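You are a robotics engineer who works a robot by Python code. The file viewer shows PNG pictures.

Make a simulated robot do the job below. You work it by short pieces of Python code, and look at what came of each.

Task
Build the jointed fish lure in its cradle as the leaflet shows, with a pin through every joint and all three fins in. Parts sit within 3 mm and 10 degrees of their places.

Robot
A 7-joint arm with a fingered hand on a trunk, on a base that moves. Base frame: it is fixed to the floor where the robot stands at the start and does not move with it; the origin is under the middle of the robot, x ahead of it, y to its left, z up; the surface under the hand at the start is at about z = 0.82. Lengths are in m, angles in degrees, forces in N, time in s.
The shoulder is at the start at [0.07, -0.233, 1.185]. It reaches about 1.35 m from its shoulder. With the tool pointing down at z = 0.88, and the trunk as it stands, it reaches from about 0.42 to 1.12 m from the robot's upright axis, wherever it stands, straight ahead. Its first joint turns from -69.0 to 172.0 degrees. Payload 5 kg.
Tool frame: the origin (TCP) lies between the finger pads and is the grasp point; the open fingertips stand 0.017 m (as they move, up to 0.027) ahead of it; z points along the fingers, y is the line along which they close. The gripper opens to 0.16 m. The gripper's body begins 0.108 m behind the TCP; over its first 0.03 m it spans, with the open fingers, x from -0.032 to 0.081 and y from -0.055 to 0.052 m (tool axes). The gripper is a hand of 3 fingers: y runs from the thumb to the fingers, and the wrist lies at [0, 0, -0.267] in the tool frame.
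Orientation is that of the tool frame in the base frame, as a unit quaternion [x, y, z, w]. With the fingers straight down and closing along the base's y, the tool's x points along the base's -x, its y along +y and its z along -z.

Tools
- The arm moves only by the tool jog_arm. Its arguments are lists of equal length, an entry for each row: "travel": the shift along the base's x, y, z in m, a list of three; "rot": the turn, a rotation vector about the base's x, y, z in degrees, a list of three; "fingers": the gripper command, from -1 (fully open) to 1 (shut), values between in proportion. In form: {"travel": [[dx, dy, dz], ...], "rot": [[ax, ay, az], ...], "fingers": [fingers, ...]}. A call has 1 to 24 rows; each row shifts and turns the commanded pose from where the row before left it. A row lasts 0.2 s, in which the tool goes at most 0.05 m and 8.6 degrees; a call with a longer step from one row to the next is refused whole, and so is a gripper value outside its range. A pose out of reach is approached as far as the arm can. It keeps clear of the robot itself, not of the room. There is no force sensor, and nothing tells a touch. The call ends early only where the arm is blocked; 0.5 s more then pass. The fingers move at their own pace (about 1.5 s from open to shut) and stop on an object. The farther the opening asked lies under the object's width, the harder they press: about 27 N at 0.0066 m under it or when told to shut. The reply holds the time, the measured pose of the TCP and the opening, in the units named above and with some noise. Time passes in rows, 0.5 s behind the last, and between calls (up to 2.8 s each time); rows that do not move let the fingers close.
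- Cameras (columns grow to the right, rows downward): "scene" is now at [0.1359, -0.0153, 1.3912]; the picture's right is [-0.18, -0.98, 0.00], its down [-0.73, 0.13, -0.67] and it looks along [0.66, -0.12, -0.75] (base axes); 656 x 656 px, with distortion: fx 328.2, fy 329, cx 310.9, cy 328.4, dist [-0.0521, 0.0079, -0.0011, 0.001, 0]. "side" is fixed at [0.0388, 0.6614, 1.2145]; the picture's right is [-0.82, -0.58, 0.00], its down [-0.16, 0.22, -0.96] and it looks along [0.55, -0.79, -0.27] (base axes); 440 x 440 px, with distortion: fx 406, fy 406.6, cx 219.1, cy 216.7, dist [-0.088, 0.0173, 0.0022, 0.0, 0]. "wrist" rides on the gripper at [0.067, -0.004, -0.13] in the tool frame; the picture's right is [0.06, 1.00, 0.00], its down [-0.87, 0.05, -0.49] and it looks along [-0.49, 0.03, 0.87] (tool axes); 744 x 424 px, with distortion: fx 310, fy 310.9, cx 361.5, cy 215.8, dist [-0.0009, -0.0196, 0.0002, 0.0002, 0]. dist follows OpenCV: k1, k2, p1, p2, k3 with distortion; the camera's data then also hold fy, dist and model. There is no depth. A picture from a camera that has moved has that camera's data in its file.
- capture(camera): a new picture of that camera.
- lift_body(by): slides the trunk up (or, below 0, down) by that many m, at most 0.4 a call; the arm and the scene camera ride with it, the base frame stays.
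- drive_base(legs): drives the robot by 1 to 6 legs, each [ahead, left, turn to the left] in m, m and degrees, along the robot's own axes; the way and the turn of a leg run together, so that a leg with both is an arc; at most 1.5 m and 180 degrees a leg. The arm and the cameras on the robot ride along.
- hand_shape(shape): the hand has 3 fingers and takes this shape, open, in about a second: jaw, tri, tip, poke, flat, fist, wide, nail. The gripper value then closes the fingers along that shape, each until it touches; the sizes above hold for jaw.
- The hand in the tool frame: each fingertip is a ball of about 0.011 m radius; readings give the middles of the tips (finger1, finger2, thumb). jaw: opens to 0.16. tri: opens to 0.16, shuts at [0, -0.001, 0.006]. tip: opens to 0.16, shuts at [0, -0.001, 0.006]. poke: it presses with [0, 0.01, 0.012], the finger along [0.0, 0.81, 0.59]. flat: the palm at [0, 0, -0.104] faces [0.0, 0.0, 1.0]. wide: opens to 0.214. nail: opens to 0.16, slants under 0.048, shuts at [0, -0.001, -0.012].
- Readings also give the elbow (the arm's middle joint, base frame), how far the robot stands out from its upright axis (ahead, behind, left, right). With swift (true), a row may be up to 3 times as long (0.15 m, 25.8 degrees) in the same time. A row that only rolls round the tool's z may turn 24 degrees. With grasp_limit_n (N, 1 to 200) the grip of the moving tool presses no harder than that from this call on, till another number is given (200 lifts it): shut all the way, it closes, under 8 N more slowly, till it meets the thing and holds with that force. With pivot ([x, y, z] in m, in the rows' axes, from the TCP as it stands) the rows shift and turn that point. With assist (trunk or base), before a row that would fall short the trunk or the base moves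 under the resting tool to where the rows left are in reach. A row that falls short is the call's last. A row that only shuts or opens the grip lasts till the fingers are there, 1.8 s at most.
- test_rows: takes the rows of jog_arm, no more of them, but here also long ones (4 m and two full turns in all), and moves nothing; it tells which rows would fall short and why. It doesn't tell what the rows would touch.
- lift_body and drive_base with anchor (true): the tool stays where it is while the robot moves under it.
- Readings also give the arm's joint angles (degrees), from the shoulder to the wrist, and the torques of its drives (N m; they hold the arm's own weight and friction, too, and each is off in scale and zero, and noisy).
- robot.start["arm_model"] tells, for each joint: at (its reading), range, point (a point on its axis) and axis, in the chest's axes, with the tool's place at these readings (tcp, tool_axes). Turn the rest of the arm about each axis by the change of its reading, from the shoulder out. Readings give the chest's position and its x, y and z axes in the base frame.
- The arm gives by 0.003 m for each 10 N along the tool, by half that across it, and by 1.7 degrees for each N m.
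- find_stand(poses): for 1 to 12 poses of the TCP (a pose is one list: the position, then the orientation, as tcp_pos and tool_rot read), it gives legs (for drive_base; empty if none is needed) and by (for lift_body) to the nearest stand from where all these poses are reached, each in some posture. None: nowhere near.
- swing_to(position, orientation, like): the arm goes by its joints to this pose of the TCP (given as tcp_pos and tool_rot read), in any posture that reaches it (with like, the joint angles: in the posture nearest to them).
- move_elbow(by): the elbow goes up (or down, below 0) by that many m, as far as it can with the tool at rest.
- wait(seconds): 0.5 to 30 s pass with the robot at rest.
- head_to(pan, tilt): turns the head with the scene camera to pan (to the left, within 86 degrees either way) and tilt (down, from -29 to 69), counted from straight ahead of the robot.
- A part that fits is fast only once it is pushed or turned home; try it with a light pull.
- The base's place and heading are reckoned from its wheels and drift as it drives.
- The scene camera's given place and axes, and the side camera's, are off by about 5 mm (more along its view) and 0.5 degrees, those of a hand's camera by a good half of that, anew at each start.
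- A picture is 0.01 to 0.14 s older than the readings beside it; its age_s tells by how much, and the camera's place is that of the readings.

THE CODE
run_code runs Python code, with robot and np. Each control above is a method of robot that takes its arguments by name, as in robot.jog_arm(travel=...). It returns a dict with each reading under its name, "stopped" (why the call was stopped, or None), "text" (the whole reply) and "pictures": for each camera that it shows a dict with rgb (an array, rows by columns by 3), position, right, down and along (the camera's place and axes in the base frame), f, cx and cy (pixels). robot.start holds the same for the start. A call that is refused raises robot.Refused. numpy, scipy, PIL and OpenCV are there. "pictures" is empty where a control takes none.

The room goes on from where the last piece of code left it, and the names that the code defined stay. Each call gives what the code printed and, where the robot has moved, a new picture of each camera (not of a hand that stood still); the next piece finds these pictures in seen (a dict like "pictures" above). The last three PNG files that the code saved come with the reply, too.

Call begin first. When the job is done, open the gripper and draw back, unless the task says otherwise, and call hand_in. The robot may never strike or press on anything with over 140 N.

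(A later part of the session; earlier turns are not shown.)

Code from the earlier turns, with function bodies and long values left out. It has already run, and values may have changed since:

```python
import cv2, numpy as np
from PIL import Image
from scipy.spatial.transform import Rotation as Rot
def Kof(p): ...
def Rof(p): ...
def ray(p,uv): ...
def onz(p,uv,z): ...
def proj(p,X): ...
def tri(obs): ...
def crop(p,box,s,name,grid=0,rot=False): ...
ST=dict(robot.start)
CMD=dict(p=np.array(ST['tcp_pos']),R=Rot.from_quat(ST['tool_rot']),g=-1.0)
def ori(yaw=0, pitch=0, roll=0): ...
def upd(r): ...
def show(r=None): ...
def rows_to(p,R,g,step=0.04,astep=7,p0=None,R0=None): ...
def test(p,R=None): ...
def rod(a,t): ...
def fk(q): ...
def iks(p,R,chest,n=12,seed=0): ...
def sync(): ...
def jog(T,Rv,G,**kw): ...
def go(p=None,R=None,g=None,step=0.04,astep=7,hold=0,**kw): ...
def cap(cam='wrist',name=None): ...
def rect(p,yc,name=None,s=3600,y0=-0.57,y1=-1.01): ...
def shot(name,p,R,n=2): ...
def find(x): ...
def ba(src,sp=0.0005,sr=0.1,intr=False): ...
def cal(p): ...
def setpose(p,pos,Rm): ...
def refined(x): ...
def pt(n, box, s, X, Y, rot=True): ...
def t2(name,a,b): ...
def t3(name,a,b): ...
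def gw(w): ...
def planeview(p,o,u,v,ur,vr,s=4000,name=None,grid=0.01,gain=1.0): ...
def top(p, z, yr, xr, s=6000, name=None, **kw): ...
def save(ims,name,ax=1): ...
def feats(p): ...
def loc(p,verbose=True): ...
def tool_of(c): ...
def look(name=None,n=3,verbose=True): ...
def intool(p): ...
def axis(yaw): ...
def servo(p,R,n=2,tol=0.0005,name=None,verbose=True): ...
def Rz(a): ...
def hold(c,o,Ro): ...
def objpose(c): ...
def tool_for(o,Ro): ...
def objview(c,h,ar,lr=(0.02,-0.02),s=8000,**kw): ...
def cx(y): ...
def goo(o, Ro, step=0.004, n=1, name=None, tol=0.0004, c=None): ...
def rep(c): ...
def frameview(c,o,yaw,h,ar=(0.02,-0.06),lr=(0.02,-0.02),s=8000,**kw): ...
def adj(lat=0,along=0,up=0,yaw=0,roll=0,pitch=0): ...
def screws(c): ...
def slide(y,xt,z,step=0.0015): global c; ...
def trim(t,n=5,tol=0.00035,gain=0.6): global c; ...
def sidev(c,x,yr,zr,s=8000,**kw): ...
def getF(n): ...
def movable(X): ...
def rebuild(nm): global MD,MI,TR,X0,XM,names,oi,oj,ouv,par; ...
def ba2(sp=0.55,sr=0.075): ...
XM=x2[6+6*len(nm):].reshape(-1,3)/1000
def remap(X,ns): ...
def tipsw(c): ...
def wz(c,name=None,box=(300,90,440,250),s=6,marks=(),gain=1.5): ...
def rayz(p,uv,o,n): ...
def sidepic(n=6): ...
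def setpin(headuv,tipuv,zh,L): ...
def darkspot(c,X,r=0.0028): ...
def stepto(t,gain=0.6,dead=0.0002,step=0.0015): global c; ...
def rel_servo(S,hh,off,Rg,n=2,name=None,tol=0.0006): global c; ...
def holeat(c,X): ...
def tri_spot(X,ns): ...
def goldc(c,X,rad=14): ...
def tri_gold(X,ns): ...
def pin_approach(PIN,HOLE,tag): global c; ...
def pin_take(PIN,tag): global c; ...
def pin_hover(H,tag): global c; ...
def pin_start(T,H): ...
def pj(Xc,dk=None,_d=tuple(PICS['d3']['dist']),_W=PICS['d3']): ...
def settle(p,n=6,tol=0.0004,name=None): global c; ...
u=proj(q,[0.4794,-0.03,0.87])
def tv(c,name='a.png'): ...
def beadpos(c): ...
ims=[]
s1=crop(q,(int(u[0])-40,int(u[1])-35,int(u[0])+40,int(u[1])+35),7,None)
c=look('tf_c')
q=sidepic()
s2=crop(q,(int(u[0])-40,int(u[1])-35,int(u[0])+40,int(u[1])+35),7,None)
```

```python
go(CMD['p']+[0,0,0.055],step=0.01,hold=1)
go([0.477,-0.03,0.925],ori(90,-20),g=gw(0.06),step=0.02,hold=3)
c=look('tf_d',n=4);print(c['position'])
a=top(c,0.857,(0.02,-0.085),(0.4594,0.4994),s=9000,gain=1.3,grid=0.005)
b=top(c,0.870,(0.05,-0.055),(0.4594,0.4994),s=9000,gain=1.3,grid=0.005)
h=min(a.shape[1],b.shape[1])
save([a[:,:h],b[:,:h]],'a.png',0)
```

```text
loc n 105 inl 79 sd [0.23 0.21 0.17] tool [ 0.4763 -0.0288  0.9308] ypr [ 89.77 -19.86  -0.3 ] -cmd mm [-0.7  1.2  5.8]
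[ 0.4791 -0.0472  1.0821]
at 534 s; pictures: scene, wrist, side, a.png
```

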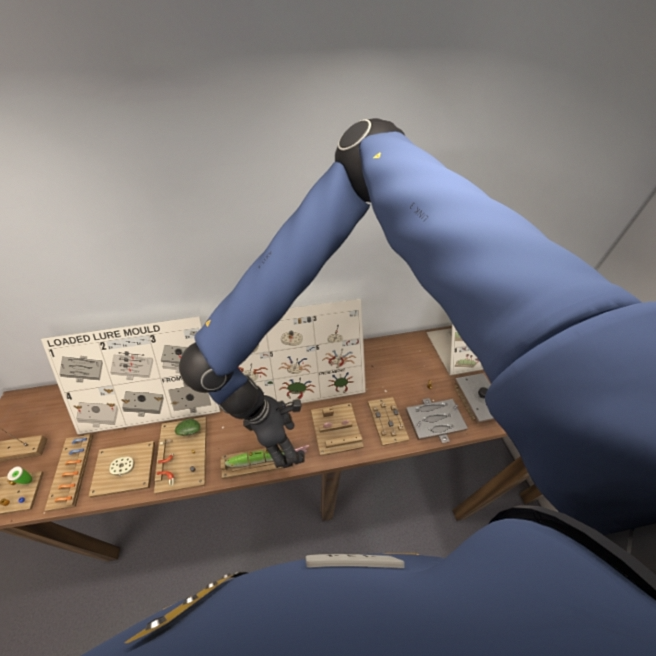

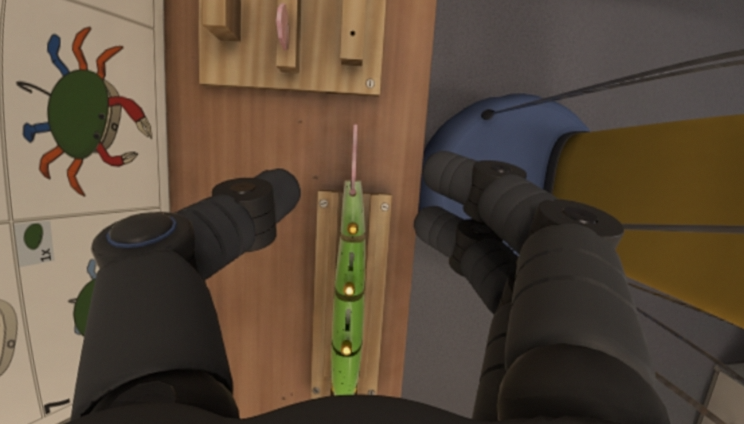

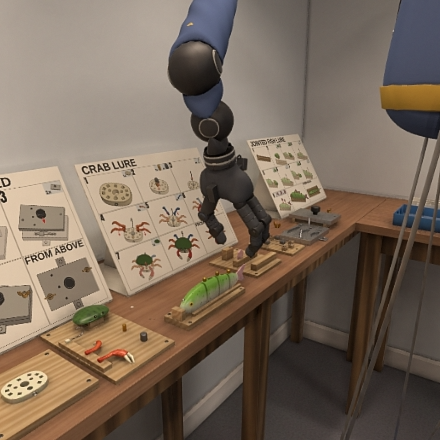

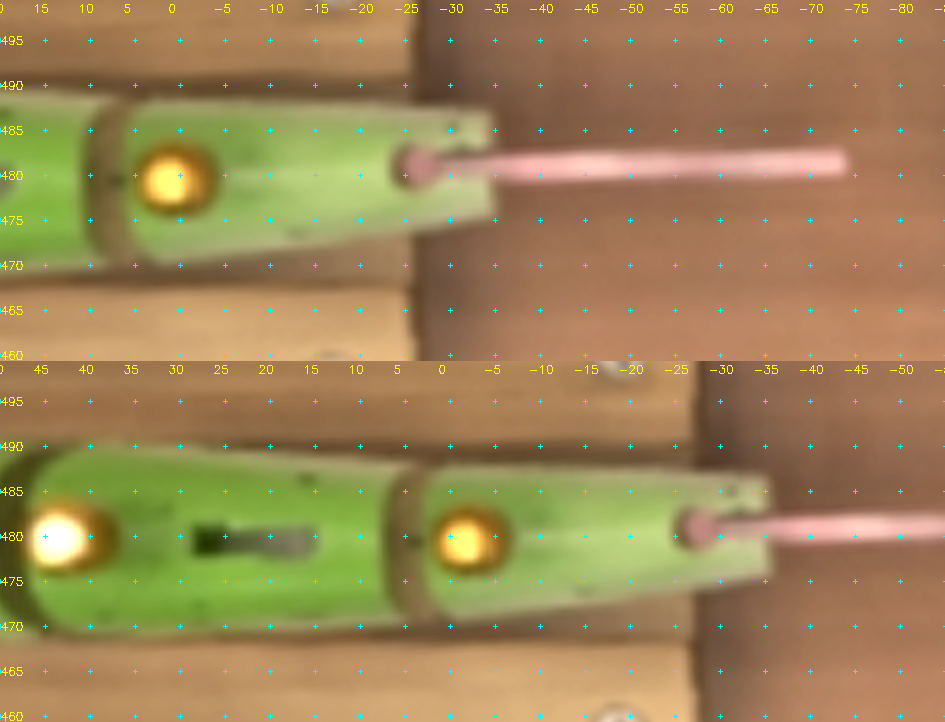

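```python
q=sidepic(10)
P1=np.array([0.4794,0.0807,0.8818]);P2=np.array([0.4795,0.0384,0.8788]);P3=np.array([0.4792,-0.0032,0.8693])
box=(int(u[0])-50,int(u[1])-60,int(u[0])+40,int(u[1])+30);s=11
im=np.clip(crop(q,box,s,None)*1.5,0,255).astype(np.uint8).copy()
def circ(im,q,X,r,box,s,col=(0,255,255)):
    uu=proj(q,X);d=np.linalg.norm(np.array(X)-q['position'])
    cv2.circle(im,(int((uu[0]-box[0]+.5)*s),int((uu[1]-box[1]+.5)*s)),int(r/d*q['f']*s),col,1)
for X in (P1,P2,P3): circ(im,q,X,0.00375,box,s)
for X in tipsw(c): circ(im,q,X,0.011,box,s)
Image.fromarray(im).save('s.png')
box=(200,100,520,300);s=3
im=np.clip(crop(c,box,s,None)*1.8,0,255).astype(np.uint8).copy()
for X in tipsw(c): circ(im,c,X,0.011,box,s)
Image.fromarray(im).save('z.png')
print(ST['fingertips'],ST['tcp_pos'],c['T'],XM)
```

```text
[[0.0146, 0.0401, 0.0061], [-0.0149, 0.0398, 0.007], [0.0004, -0.0418, 0.0041]] [0.4766, -0.0278, 0.9306] [ 0.4763 -0.0288  0.9308] [[ 0.7219 -0.2708  0.9826]
 [ 0.7202 -0.2654  0.9793]
 [ 0.7193 -0.2633  0.9759]
 ...
 [ 0.6361 -0.1848  0.8302]
 [ 0.6346 -0.1777  0.8324]
 [ 0.636   0.0125  0.832 ]]
at 534 s; pictures: s.png, z.png
```

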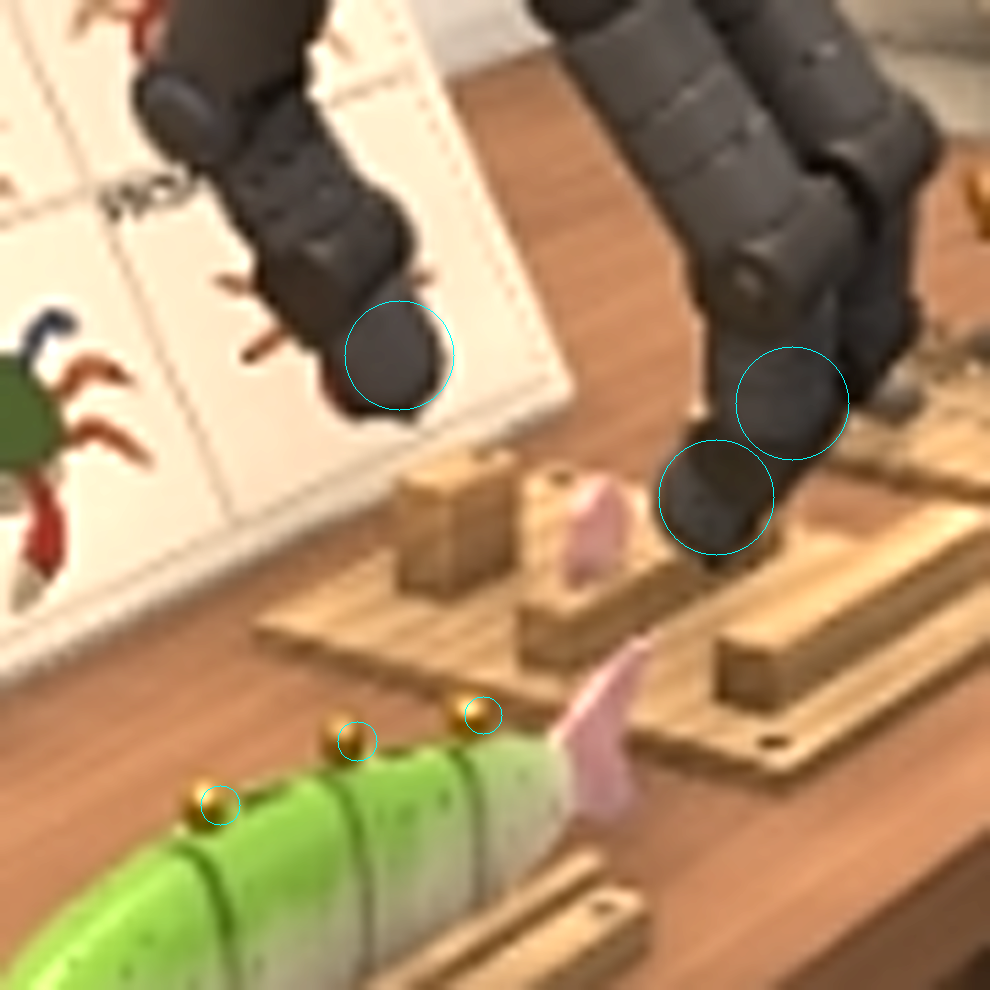

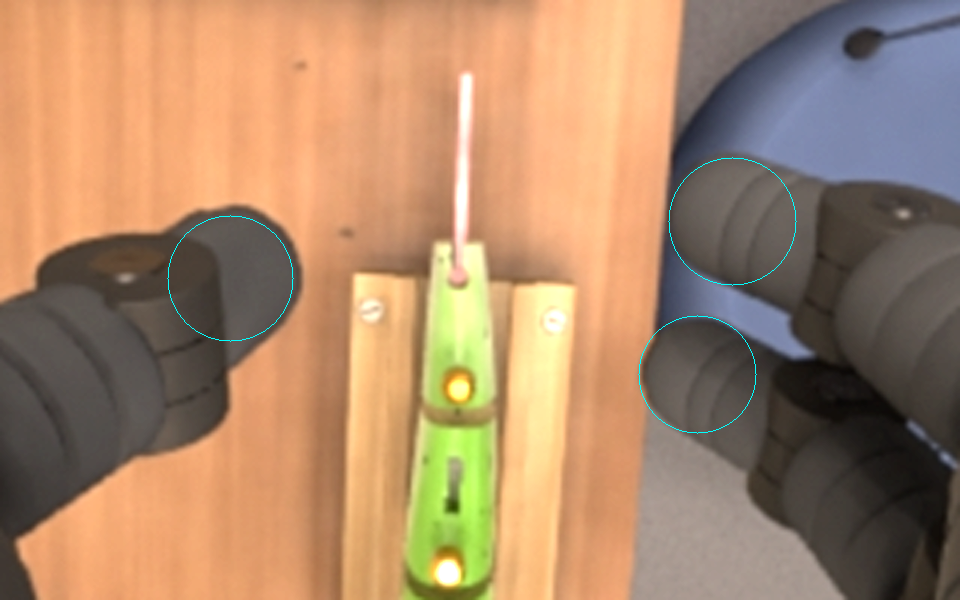

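```python
go([0.477,0.04,0.925],step=0.02,hold=2)
c=look('sl_a',n=5);print(c['position'])
a=top(c,0.871,(0.05,-0.01),(0.4694,0.4894),s=16000,gain=1.2,grid=0.005)
go([0.477,0.08,0.925],step=0.02,hold=2)
c=look('sl_b',n=5);print(c['position'])
b=top(c,0.877,(0.09,0.03),(0.4694,0.4894),s=16000,gain=1.2,grid=0.005)
h=min(a.shape[1],b.shape[1])
save([a[:,:h],b[:,:h]],'a.png',0)
go([0.485,0.04,0.945],step=0.02,g=-1)
go([0.49,0.025,0.93],ori(0,33),step=0.02,hold=2)
c=look('sl_c',n=5);print(c['position'])
a=sidev(c,0.4795,(0.10,-0.08),(0.82,0.90),s=6000,gain=1.2)
Image.fromarray(a).save('b.png')
```

```text
loc n 128 inl 97 sd [0.21 0.21 0.16] tool [0.4766 0.042  0.9317] ypr [ 89.77 -19.92  -0.27] -cmd mm [-0.4  2.   6.7]
[0.4795 0.0238 1.0831]
loc n 170 inl 132 sd [0.2  0.22 0.13] tool [0.4779 0.0811 0.932 ] ypr [ 89.77 -19.83  -0.27] -cmd mm [0.9 1.1 7. ]
[0.4808 0.0627 1.0833]
loc n 276 inl 186 sd [0.1  0.13 0.17] tool [0.4912 0.0264 0.9362] ypr [-0.24 33.17 -0.03] -cmd mm [1.2 1.4 6.2]
[0.3593 0.0234 1.0125]
at 543 s; pictures: scene, wrist, side, a.png, b.png
```

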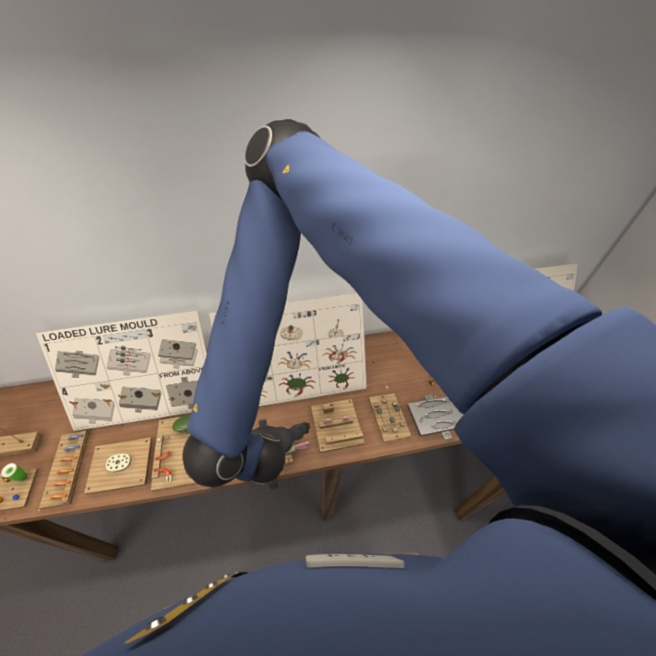

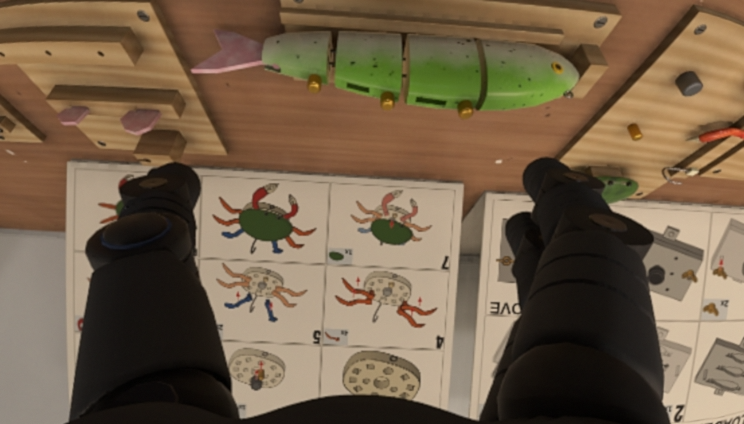

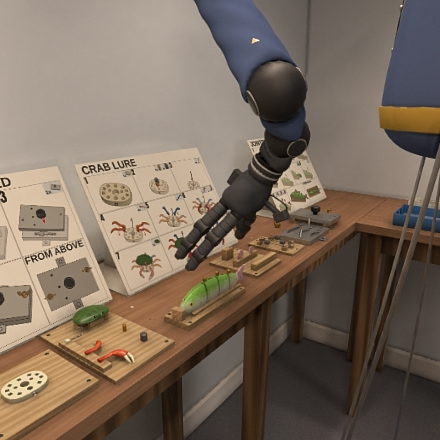

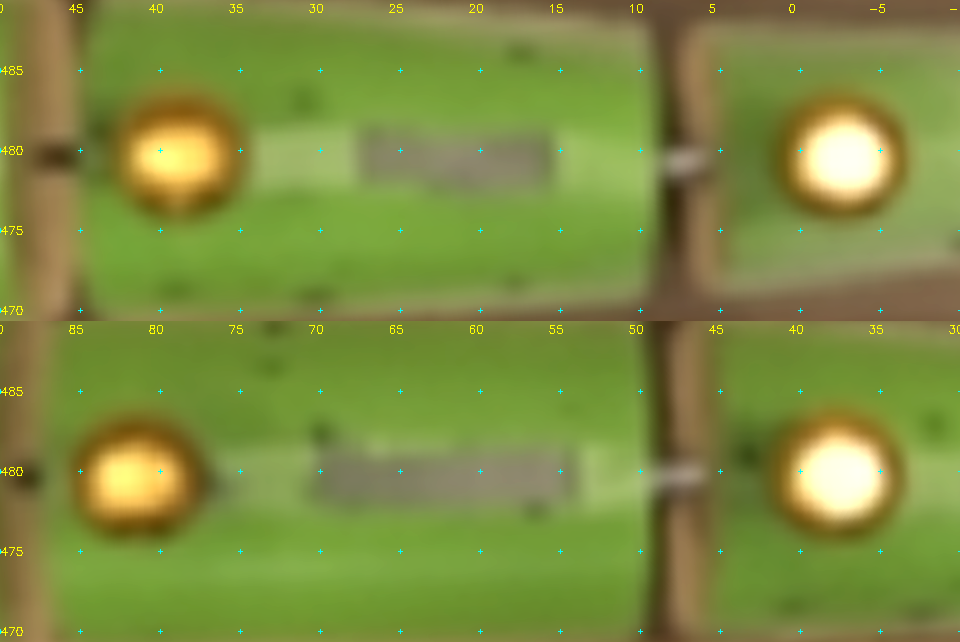

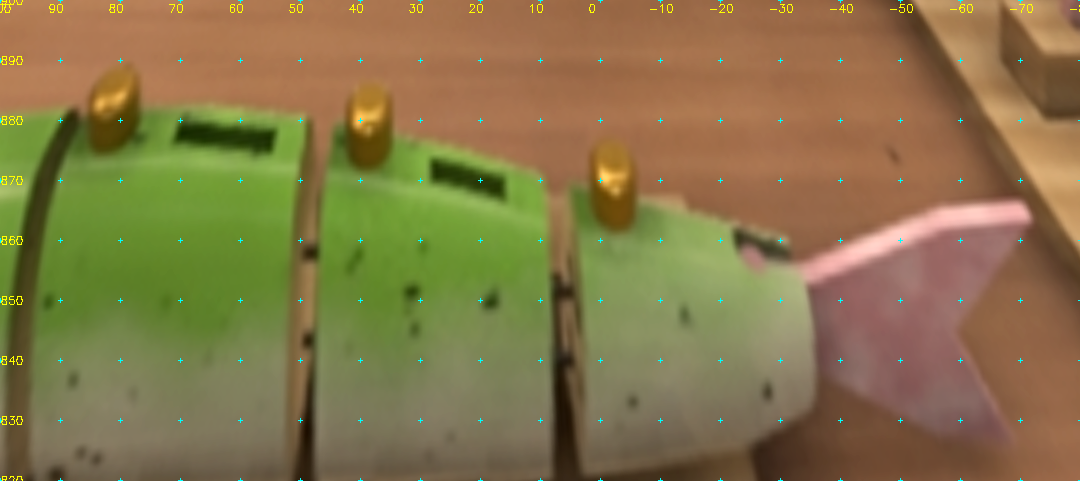

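```python
go([0.50,-0.07,0.945],step=0.025)
go([0.525,-0.16,0.915],ori(0,33),step=0.025,hold=2)
c=look('tr_a',n=5);print(c['position'])
a=sidev(c,0.5335,(-0.11,-0.21),(0.83,0.875),s=10000,gain=1.3,grid=0.005)
Image.fromarray(a).save('b.png')
go([0.525,-0.16,0.94],step=0.025,g=gw(0.05))
go([0.531,-0.14,0.91],ori(90,-20),step=0.025,hold=2)
c=look('tr_b',n=5);print(c['position'])
a=top(c,0.8435,(-0.11,-0.21),(0.5185,0.5485),s=10000,gain=1.3,grid=0.005)
b=top(c,0.860,(-0.11,-0.21),(0.5185,0.5485),s=10000,gain=1.3,grid=0.005)
save([a,b],'a.png',0)
```

```text
loc n 500 inl 402 sd [0.07 0.07 0.14] tool [ 0.5269 -0.1579  0.9202] ypr [-0.29 33.2   0.06] -cmd mm [1.9 2.1 5.2]
[ 0.3949 -0.161   0.9964]
loc n 195 inl 128 sd [0.15 0.18 0.11] tool [ 0.5328 -0.1389  0.916 ] ypr [ 89.77 -19.77  -0.4 ] -cmd mm [1.8 1.1 6. ]
[ 0.5354 -0.1576  1.0673]
at 551 s; pictures: scene, wrist, side, b.png, a.png
```

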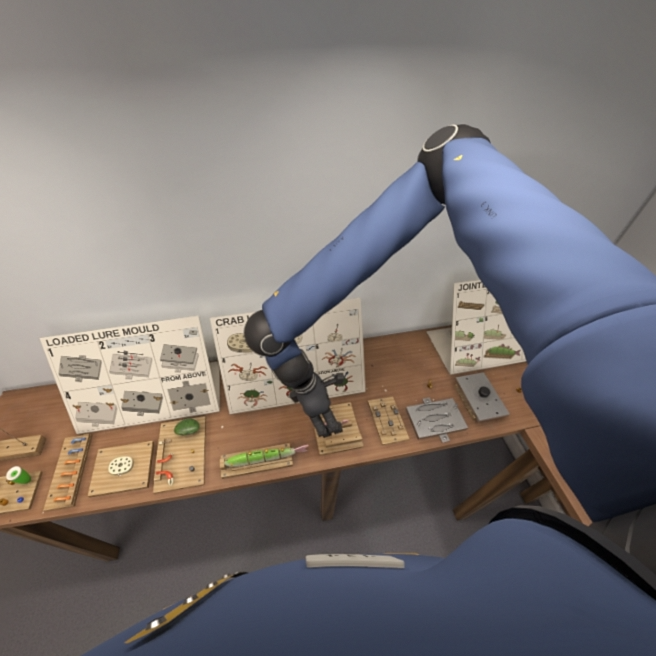

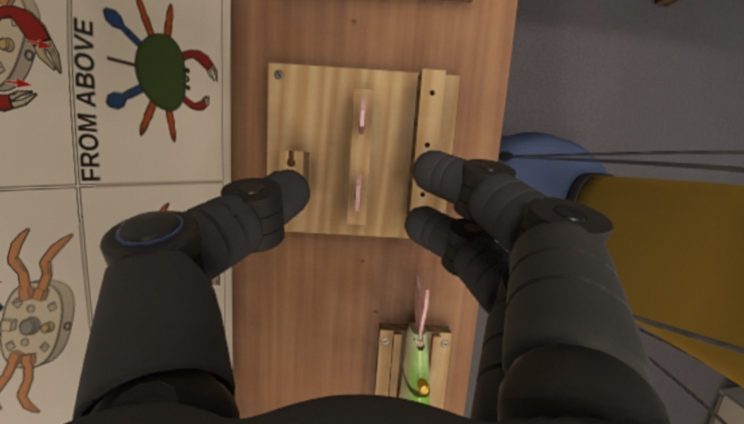

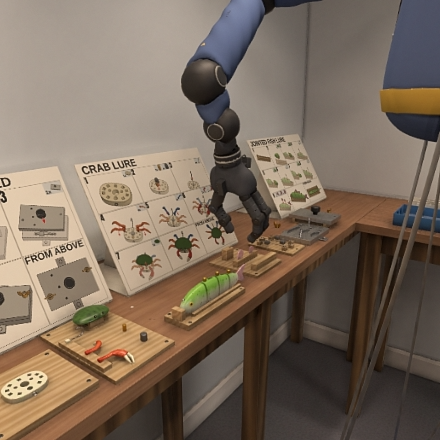

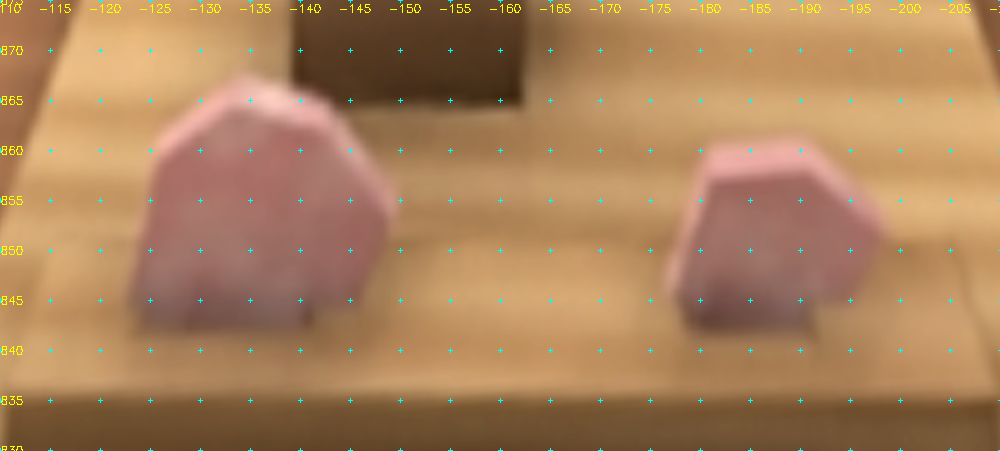

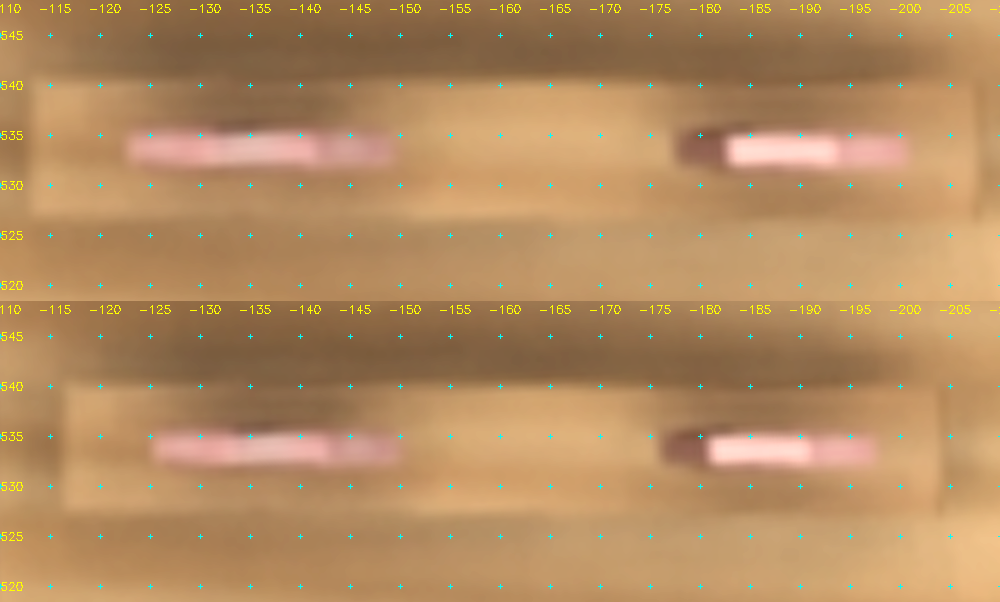

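```python
def Rx(d): return Rot.from_euler('x',d,degrees=True)
RF=Rx(38)*ori(51,0,3)
PIN=np.array([0.0075,0.0,0.005])
GS=np.array([0.5335,-0.186,0.855]);GB=np.array([0.5335,-0.1345,0.858])
print(RF.as_matrix().round(2))
for X in (GS,GB,GS+[-0.054,0.2063,0.0255],GB+[-0.054,0.194,0.0315]):
    print(test(X-RF.apply(PIN),RF))
go([0.531,-0.16,0.935],step=0.02,g=1,hold=9,grasp_limit_n=6)
print(ST['fingertips'],ST.get('opening'))
c=look('shut')
box=(290,120,450,280);s=5
im=np.clip(crop(c,box,s,None)*1.8,0,255).astype(np.uint8).copy()
for X in tipsw(c): circ(im,c,X,0.011,box,s)
Image.fromarray(im).save('z.png')
```

```text
[[-0.63 -0.78 -0.04]
 [-0.61  0.46  0.64]
 [-0.48  0.43 -0.77]]
every row is in reach
fingertips at the last pose, as now bent (base frame): [[0.503, -0.172, 0.872], [0.522, -0.154, 0.886], [0.569, -0.198, 0.849]]
every row is in reach
fingertips at the last pose, as now bent (base frame): [[0.503, -0.121, 0.875], [0.522, -0.103, 0.889], [0.569, -0.146, 0.852]]
every row is in reach
fingertips at the last pose, as now bent (base frame): [[0.449, 0.034, 0.897], [0.468, 0.052, 0.911], [0.515, 0.009, 0.874]]
every row is in reach
fingertips at the last pose, as now bent (base frame): [[0.449, 0.073, 0.906], [0.468, 0.091, 0.92], [0.515, 0.048, 0.883]]
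[[0.0153, 0.0067, 0.0062], [-0.0153, 0.009, 0.0061], [-0.0001, -0.008, 0.0048]] None
loc n 248 inl 172 sd [0.16 0.19 0.1 ] tool [ 0.5308 -0.1583  0.9407] ypr [ 89.72 -19.77  -0.42] -cmd mm [-0.2  1.7  5.7]
at 554 s; pictures: scene, wrist, side, z.png
```

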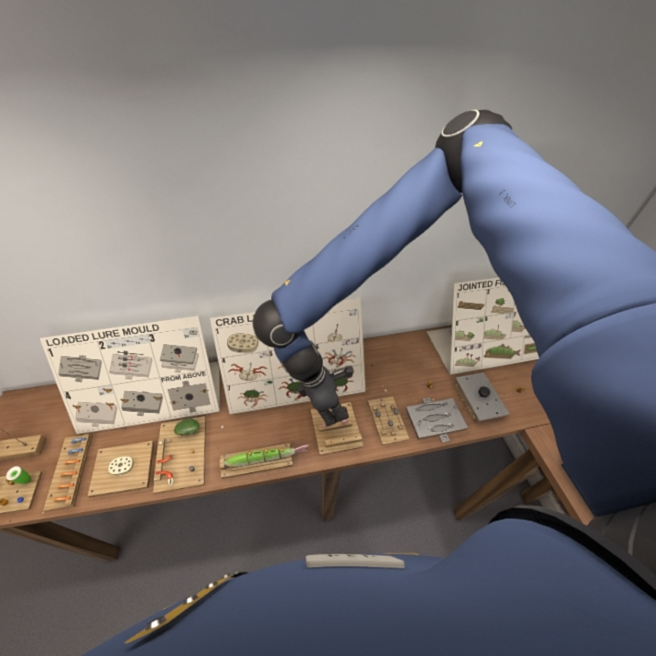

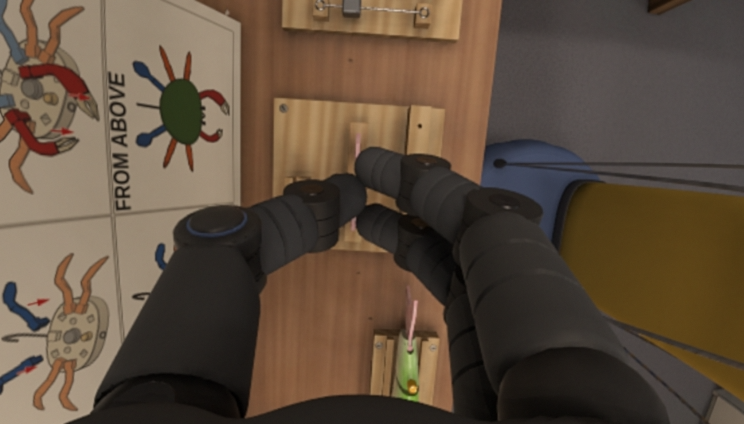

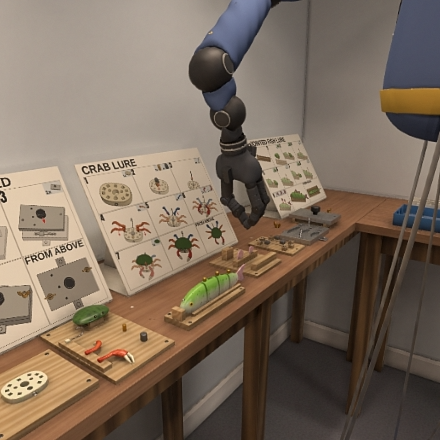

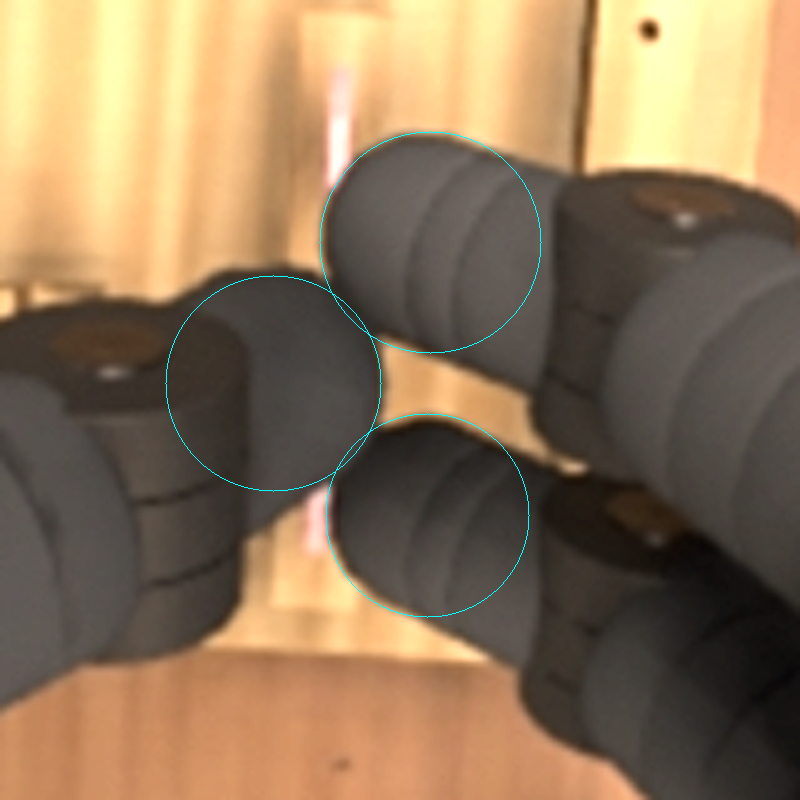

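```python
d=np.array([15.3,18.4,1.4]);d/=np.linalg.norm(d)
v=RF.apply(d);ax=np.cross(v,[-1,0,0]);RF=Rot.from_rotvec(ax)*RF;print(v,RF.apply(d))
PIN=np.array([0.0077,-0.0005,0.0055])
pg=GS-RF.apply(PIN)
go(pg+[-0.001,-0.001,0.06],RF,g=gw(0.008),step=0.015,hold=2)
c=look('sf_0');print(ST['joint angles'] if 'joint angles' in ST else ST.keys())
go(CMD['p']+(pg+[0,0,0.025]-c['T']),step=0.01,hold=1)
c=servo(pg+[0,0,0.025],RF,n=1,name='sf_1');print(tipsw(c),c['position'])
def finmarks(sh=(0,0,0),big=False):
    if big: P=[(-123.2,846),(-125.5,860.3),(-134,866),(-142,864),(-149.3,854.5),(-146,846),(-140.5,846)]
    else: P=[(-177.5,846),(-181,858.4),(-190.5,859.4),(-198.5,852.5),(-195,846),(-191,846)]
    return [np.array([0.5335,a/1000,b/1000])+sh for a,b in P]
wz(c,'z.png',box=(290,70,450,250),s=5,marks=finmarks())
```

```text
[-0.9998  0.002  -0.0215] [-1.  0. -0.]
loc n 167 inl 96 sd [0.18 0.09 0.16] tool [ 0.5392 -0.1846  0.9289] ypr [43.84 27.83 30.01] -cmd mm [1.9 1.  5.9]
[77.3, 61.1, -117.3, 116.5, -29.5, 7.3, -4.7]
 servo err mm [ 1.09  1.77 -0.37] deg [0.01 0.11 0.13]
 servo err mm [-0.33 -0.31  0.43] deg [0.02 0.25 0.15]
[[ 0.5173 -0.1828  0.8829]
 [ 0.5372 -0.1647  0.896 ]
 [ 0.5506 -0.188   0.8773]] [ 0.5049 -0.3151  0.9581]
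at 559 s; pictures: scene, wrist, side, z.png
```

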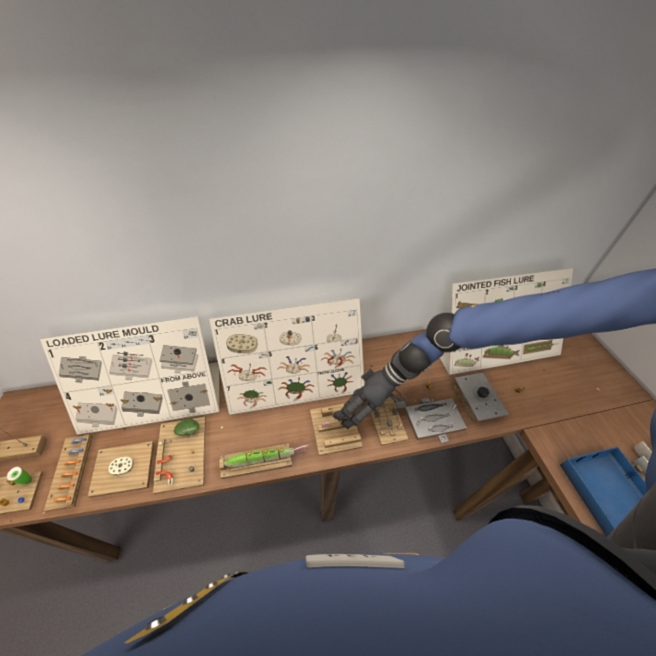

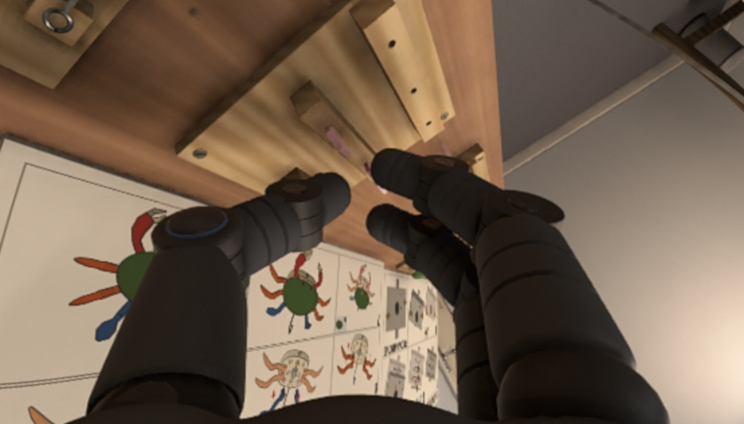

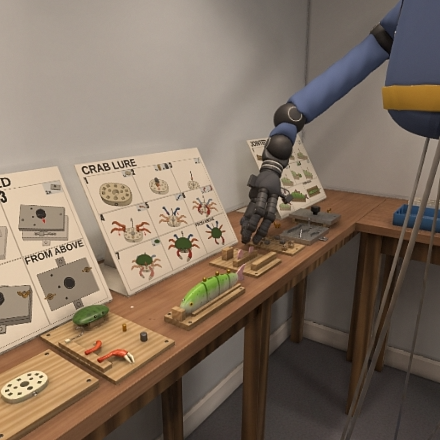

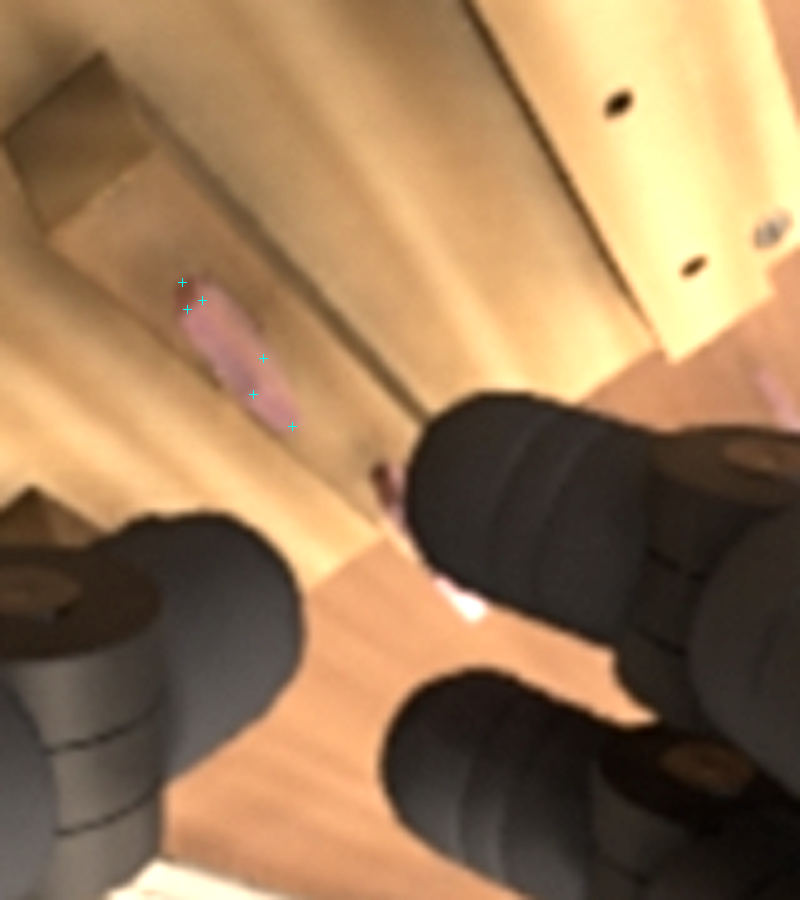

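```python
print(ST['joint torques'])
go(CMD['p']+(pg+[0,0,0.008]-c['T']),step=0.005,hold=1)
c=servo(pg+[0,0,0.008],RF,n=1);print(ST['joint torques'])
go(CMD['p']+(pg+[0,0,0.002]-c['T']),step=0.002,hold=1)
settle(pg+[0,0,0.0003],n=4,tol=0.0005,name='sf_2');print(tipsw(c),ST['joint torques'])
wz(c,'z.png',box=(290,110,430,250),s=6,marks=finmarks())
```

```text
[35.48, 5.23, 3.46, 11.74, 1.36, 1.23, 0.06]
 servo err mm [ 1.32 -1.52 -1.28] deg [0.02 0.13 0.16]
 servo err mm [ 0.2  -0.66 -1.01] deg [0.   0.18 0.23]
[35.13, 5.99, 4.26, 11.5, 1.3, 1.21, -0.07]
 err [-0.83  1.2   0.74] 35.41
 err [-1.05 -0.32 -0.14] 34.53
 err [-0.2   0.53 -0.08] 35.65
 err [-0.19  0.74 -0.02] 34.19
[[ 0.5164 -0.1833  0.8581]
 [ 0.5363 -0.1652  0.8713]
 [ 0.5496 -0.1885  0.8526]] [33.72, 5.26, 4.9, 12.47, 1.38, 1.03, -0.05]
at 564 s; pictures: scene, wrist, side, z.png
```

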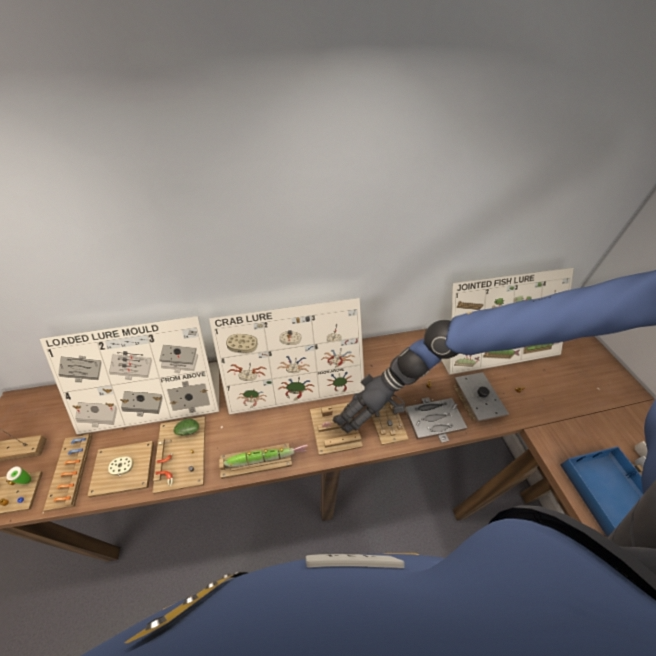

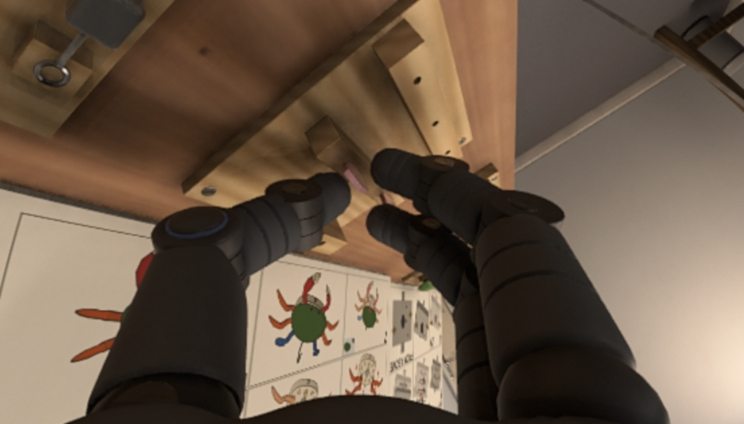

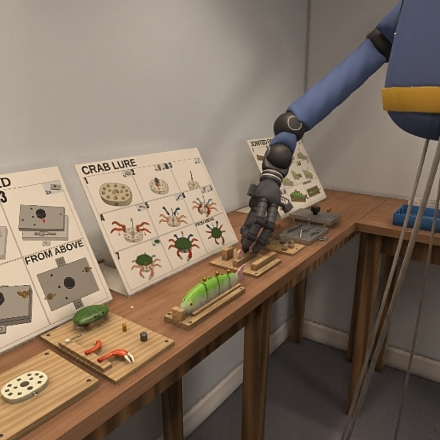

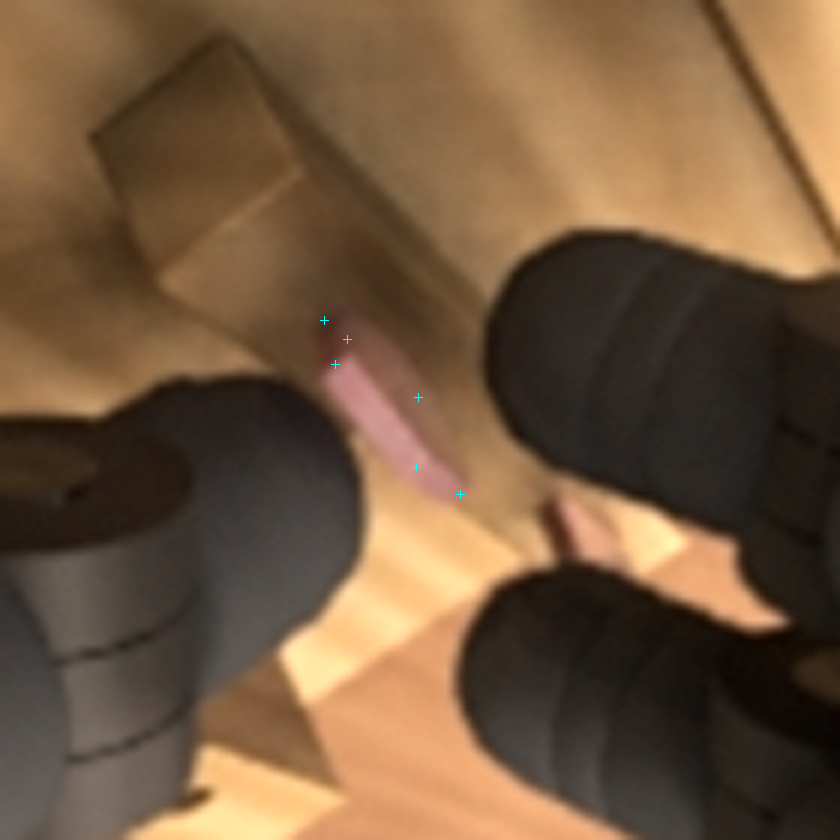

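```python
go(g=1,hold=8,grasp_limit_n=6)
c=look('sf_3',n=4);print(ST['fingertips'],tipsw(c),ST['joint torques'])
wz(c,'z.png',box=(290,110,430,250),s=6,marks=finmarks(),gain=1.8)
```

```text
loc n 52 inl 23 sd [0.24 0.14 0.25] tool [ 0.538  -0.1848  0.8628] ypr [43.85 27.89 29.9 ] -cmd mm [1.1 0.3 5.2]
[[0.0149, 0.0084, 0.0063], [-0.0149, 0.0058, 0.0061], [0.0001, -0.0095, 0.0046]] [[ 0.5217 -0.1859  0.8547]
 [ 0.5427 -0.169   0.8676]
 [ 0.545  -0.1863  0.855 ]] [33.92, 6.09, 3.25, 12.16, 1.19, 1.22, -0.09]
at 566 s; pictures: scene, wrist, side, z.png
```

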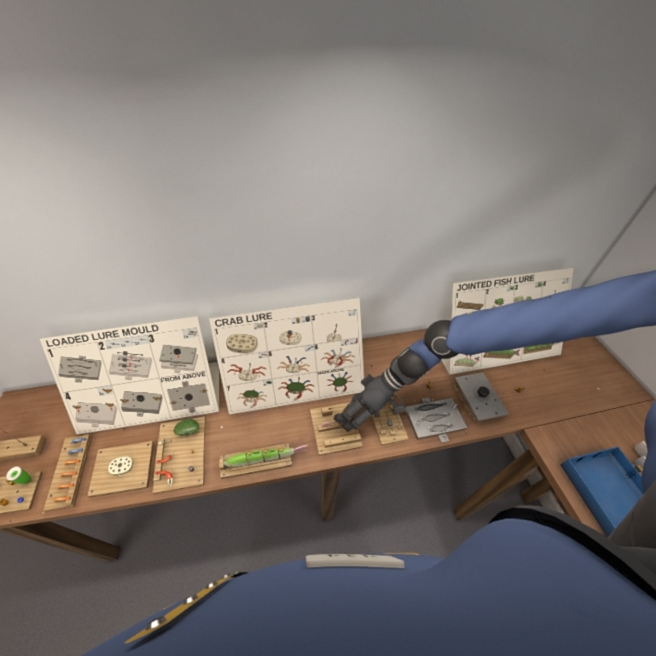

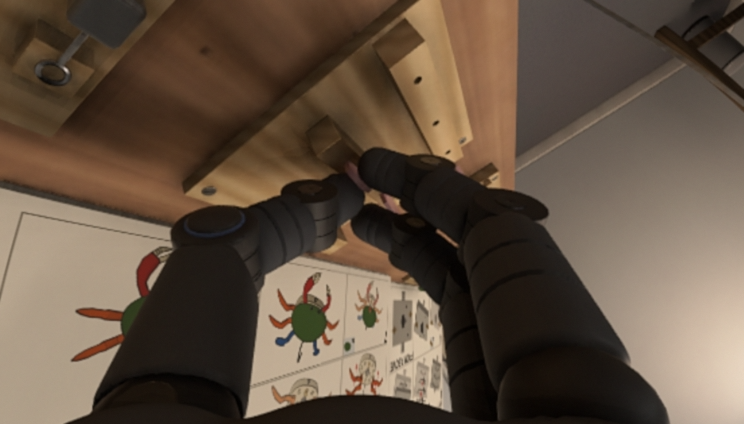

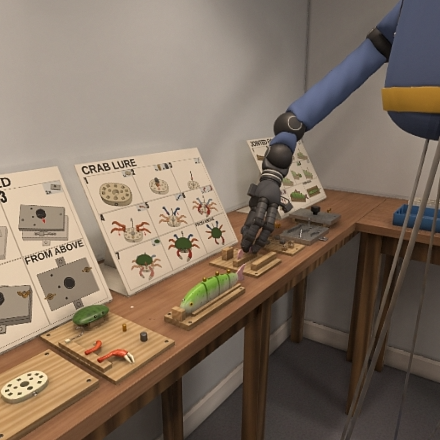

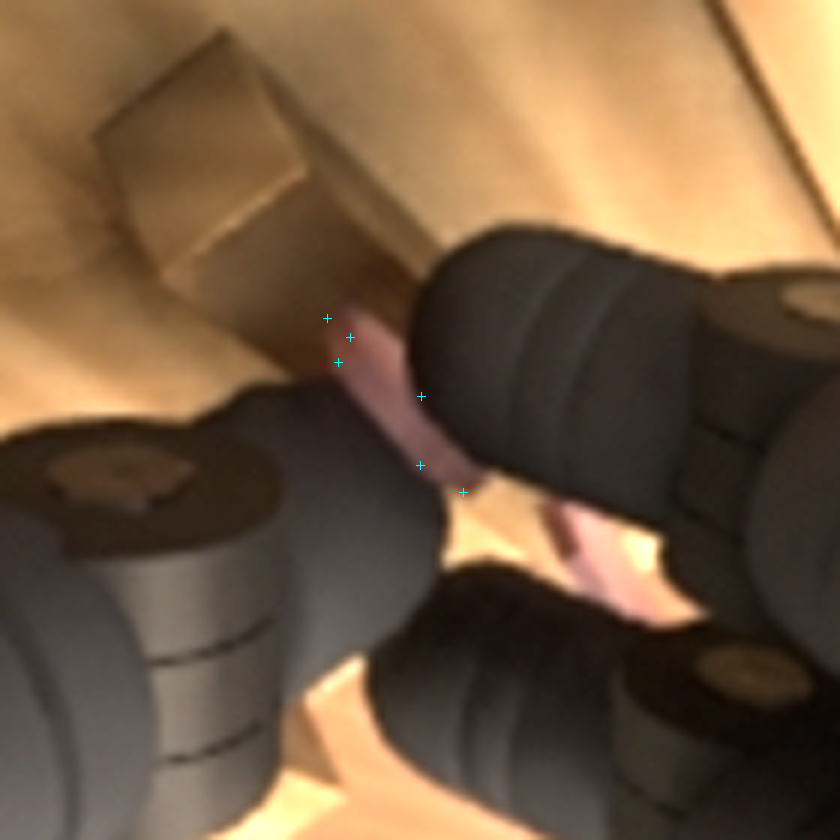

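```python
hold(c,[0.5330,-0.1847,0.846],Rot.identity())
SO=np.array([0.5335,-0.1847,0.846])
def heldmarks(c,big=False,extra=()):
    o,Ro=objpose(c);O=SO if not big else BO
    return [o+Ro.apply(X-O) for X in finmarks(big=big)]+[o+Ro.apply(e) for e in extra]
go(CMD['p']+[0,0,0.006],step=0.0015,hold=1);c=look('sf_4',n=3);rep(c)
a=wz(c,None,box=(310,130,410,230),s=6,marks=heldmarks(c),gain=1.8)
go(CMD['p']+[0,0,0.016],step=0.002,hold=1);c=look('sf_5',n=4);rep(c);print(ST['fingertips'])
b=wz(c,None,box=(310,130,410,230),s=6,marks=heldmarks(c),gain=1.8)
save([a,b],'z.png')
q=sidepic(8);uu=proj(q,objpose(c)[0])
Image.fromarray(np.clip(crop(q,(int(uu[0])-30,int(uu[1])-35,int(uu[0])+30,int(uu[1])+25),12,None)*1.4,0,255).astype(np.uint8)).save('s.png')
```

```text
loc n 65 inl 25 sd [0.26 0.14 0.27] tool [ 0.5374 -0.1848  0.869 ] ypr [43.82 27.82 29.99] -cmd mm [0.5 0.3 5.5]
part at [ 532.4 -184.7  852.3] [0.01 0.1  0.01] tool-cmd [0.5 0.3 5.5] tq [35.21, 4.85, 3.5, 11.97, 1.43, 1.15, -0.05]
loc n 94 inl 49 sd [0.18 0.1  0.22] tool [ 0.5378 -0.1855  0.8864] ypr [43.85 27.9  29.94] -cmd mm [ 0.8 -0.5  6.9]
part at [ 532.7 -185.4  869.7] [0.01 0.02 0.04] tool-cmd [ 0.8 -0.5  6.9] tq [35.69, 4.94, 5.46, 12.0, 1.26, 1.15, -0.18]
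[[0.0146, 0.0088, 0.0059], [-0.0149, 0.0058, 0.0061], [-0.0005, -0.0093, 0.0044]]
at 570 s; pictures: scene, wrist, side, z.png, s.png
```

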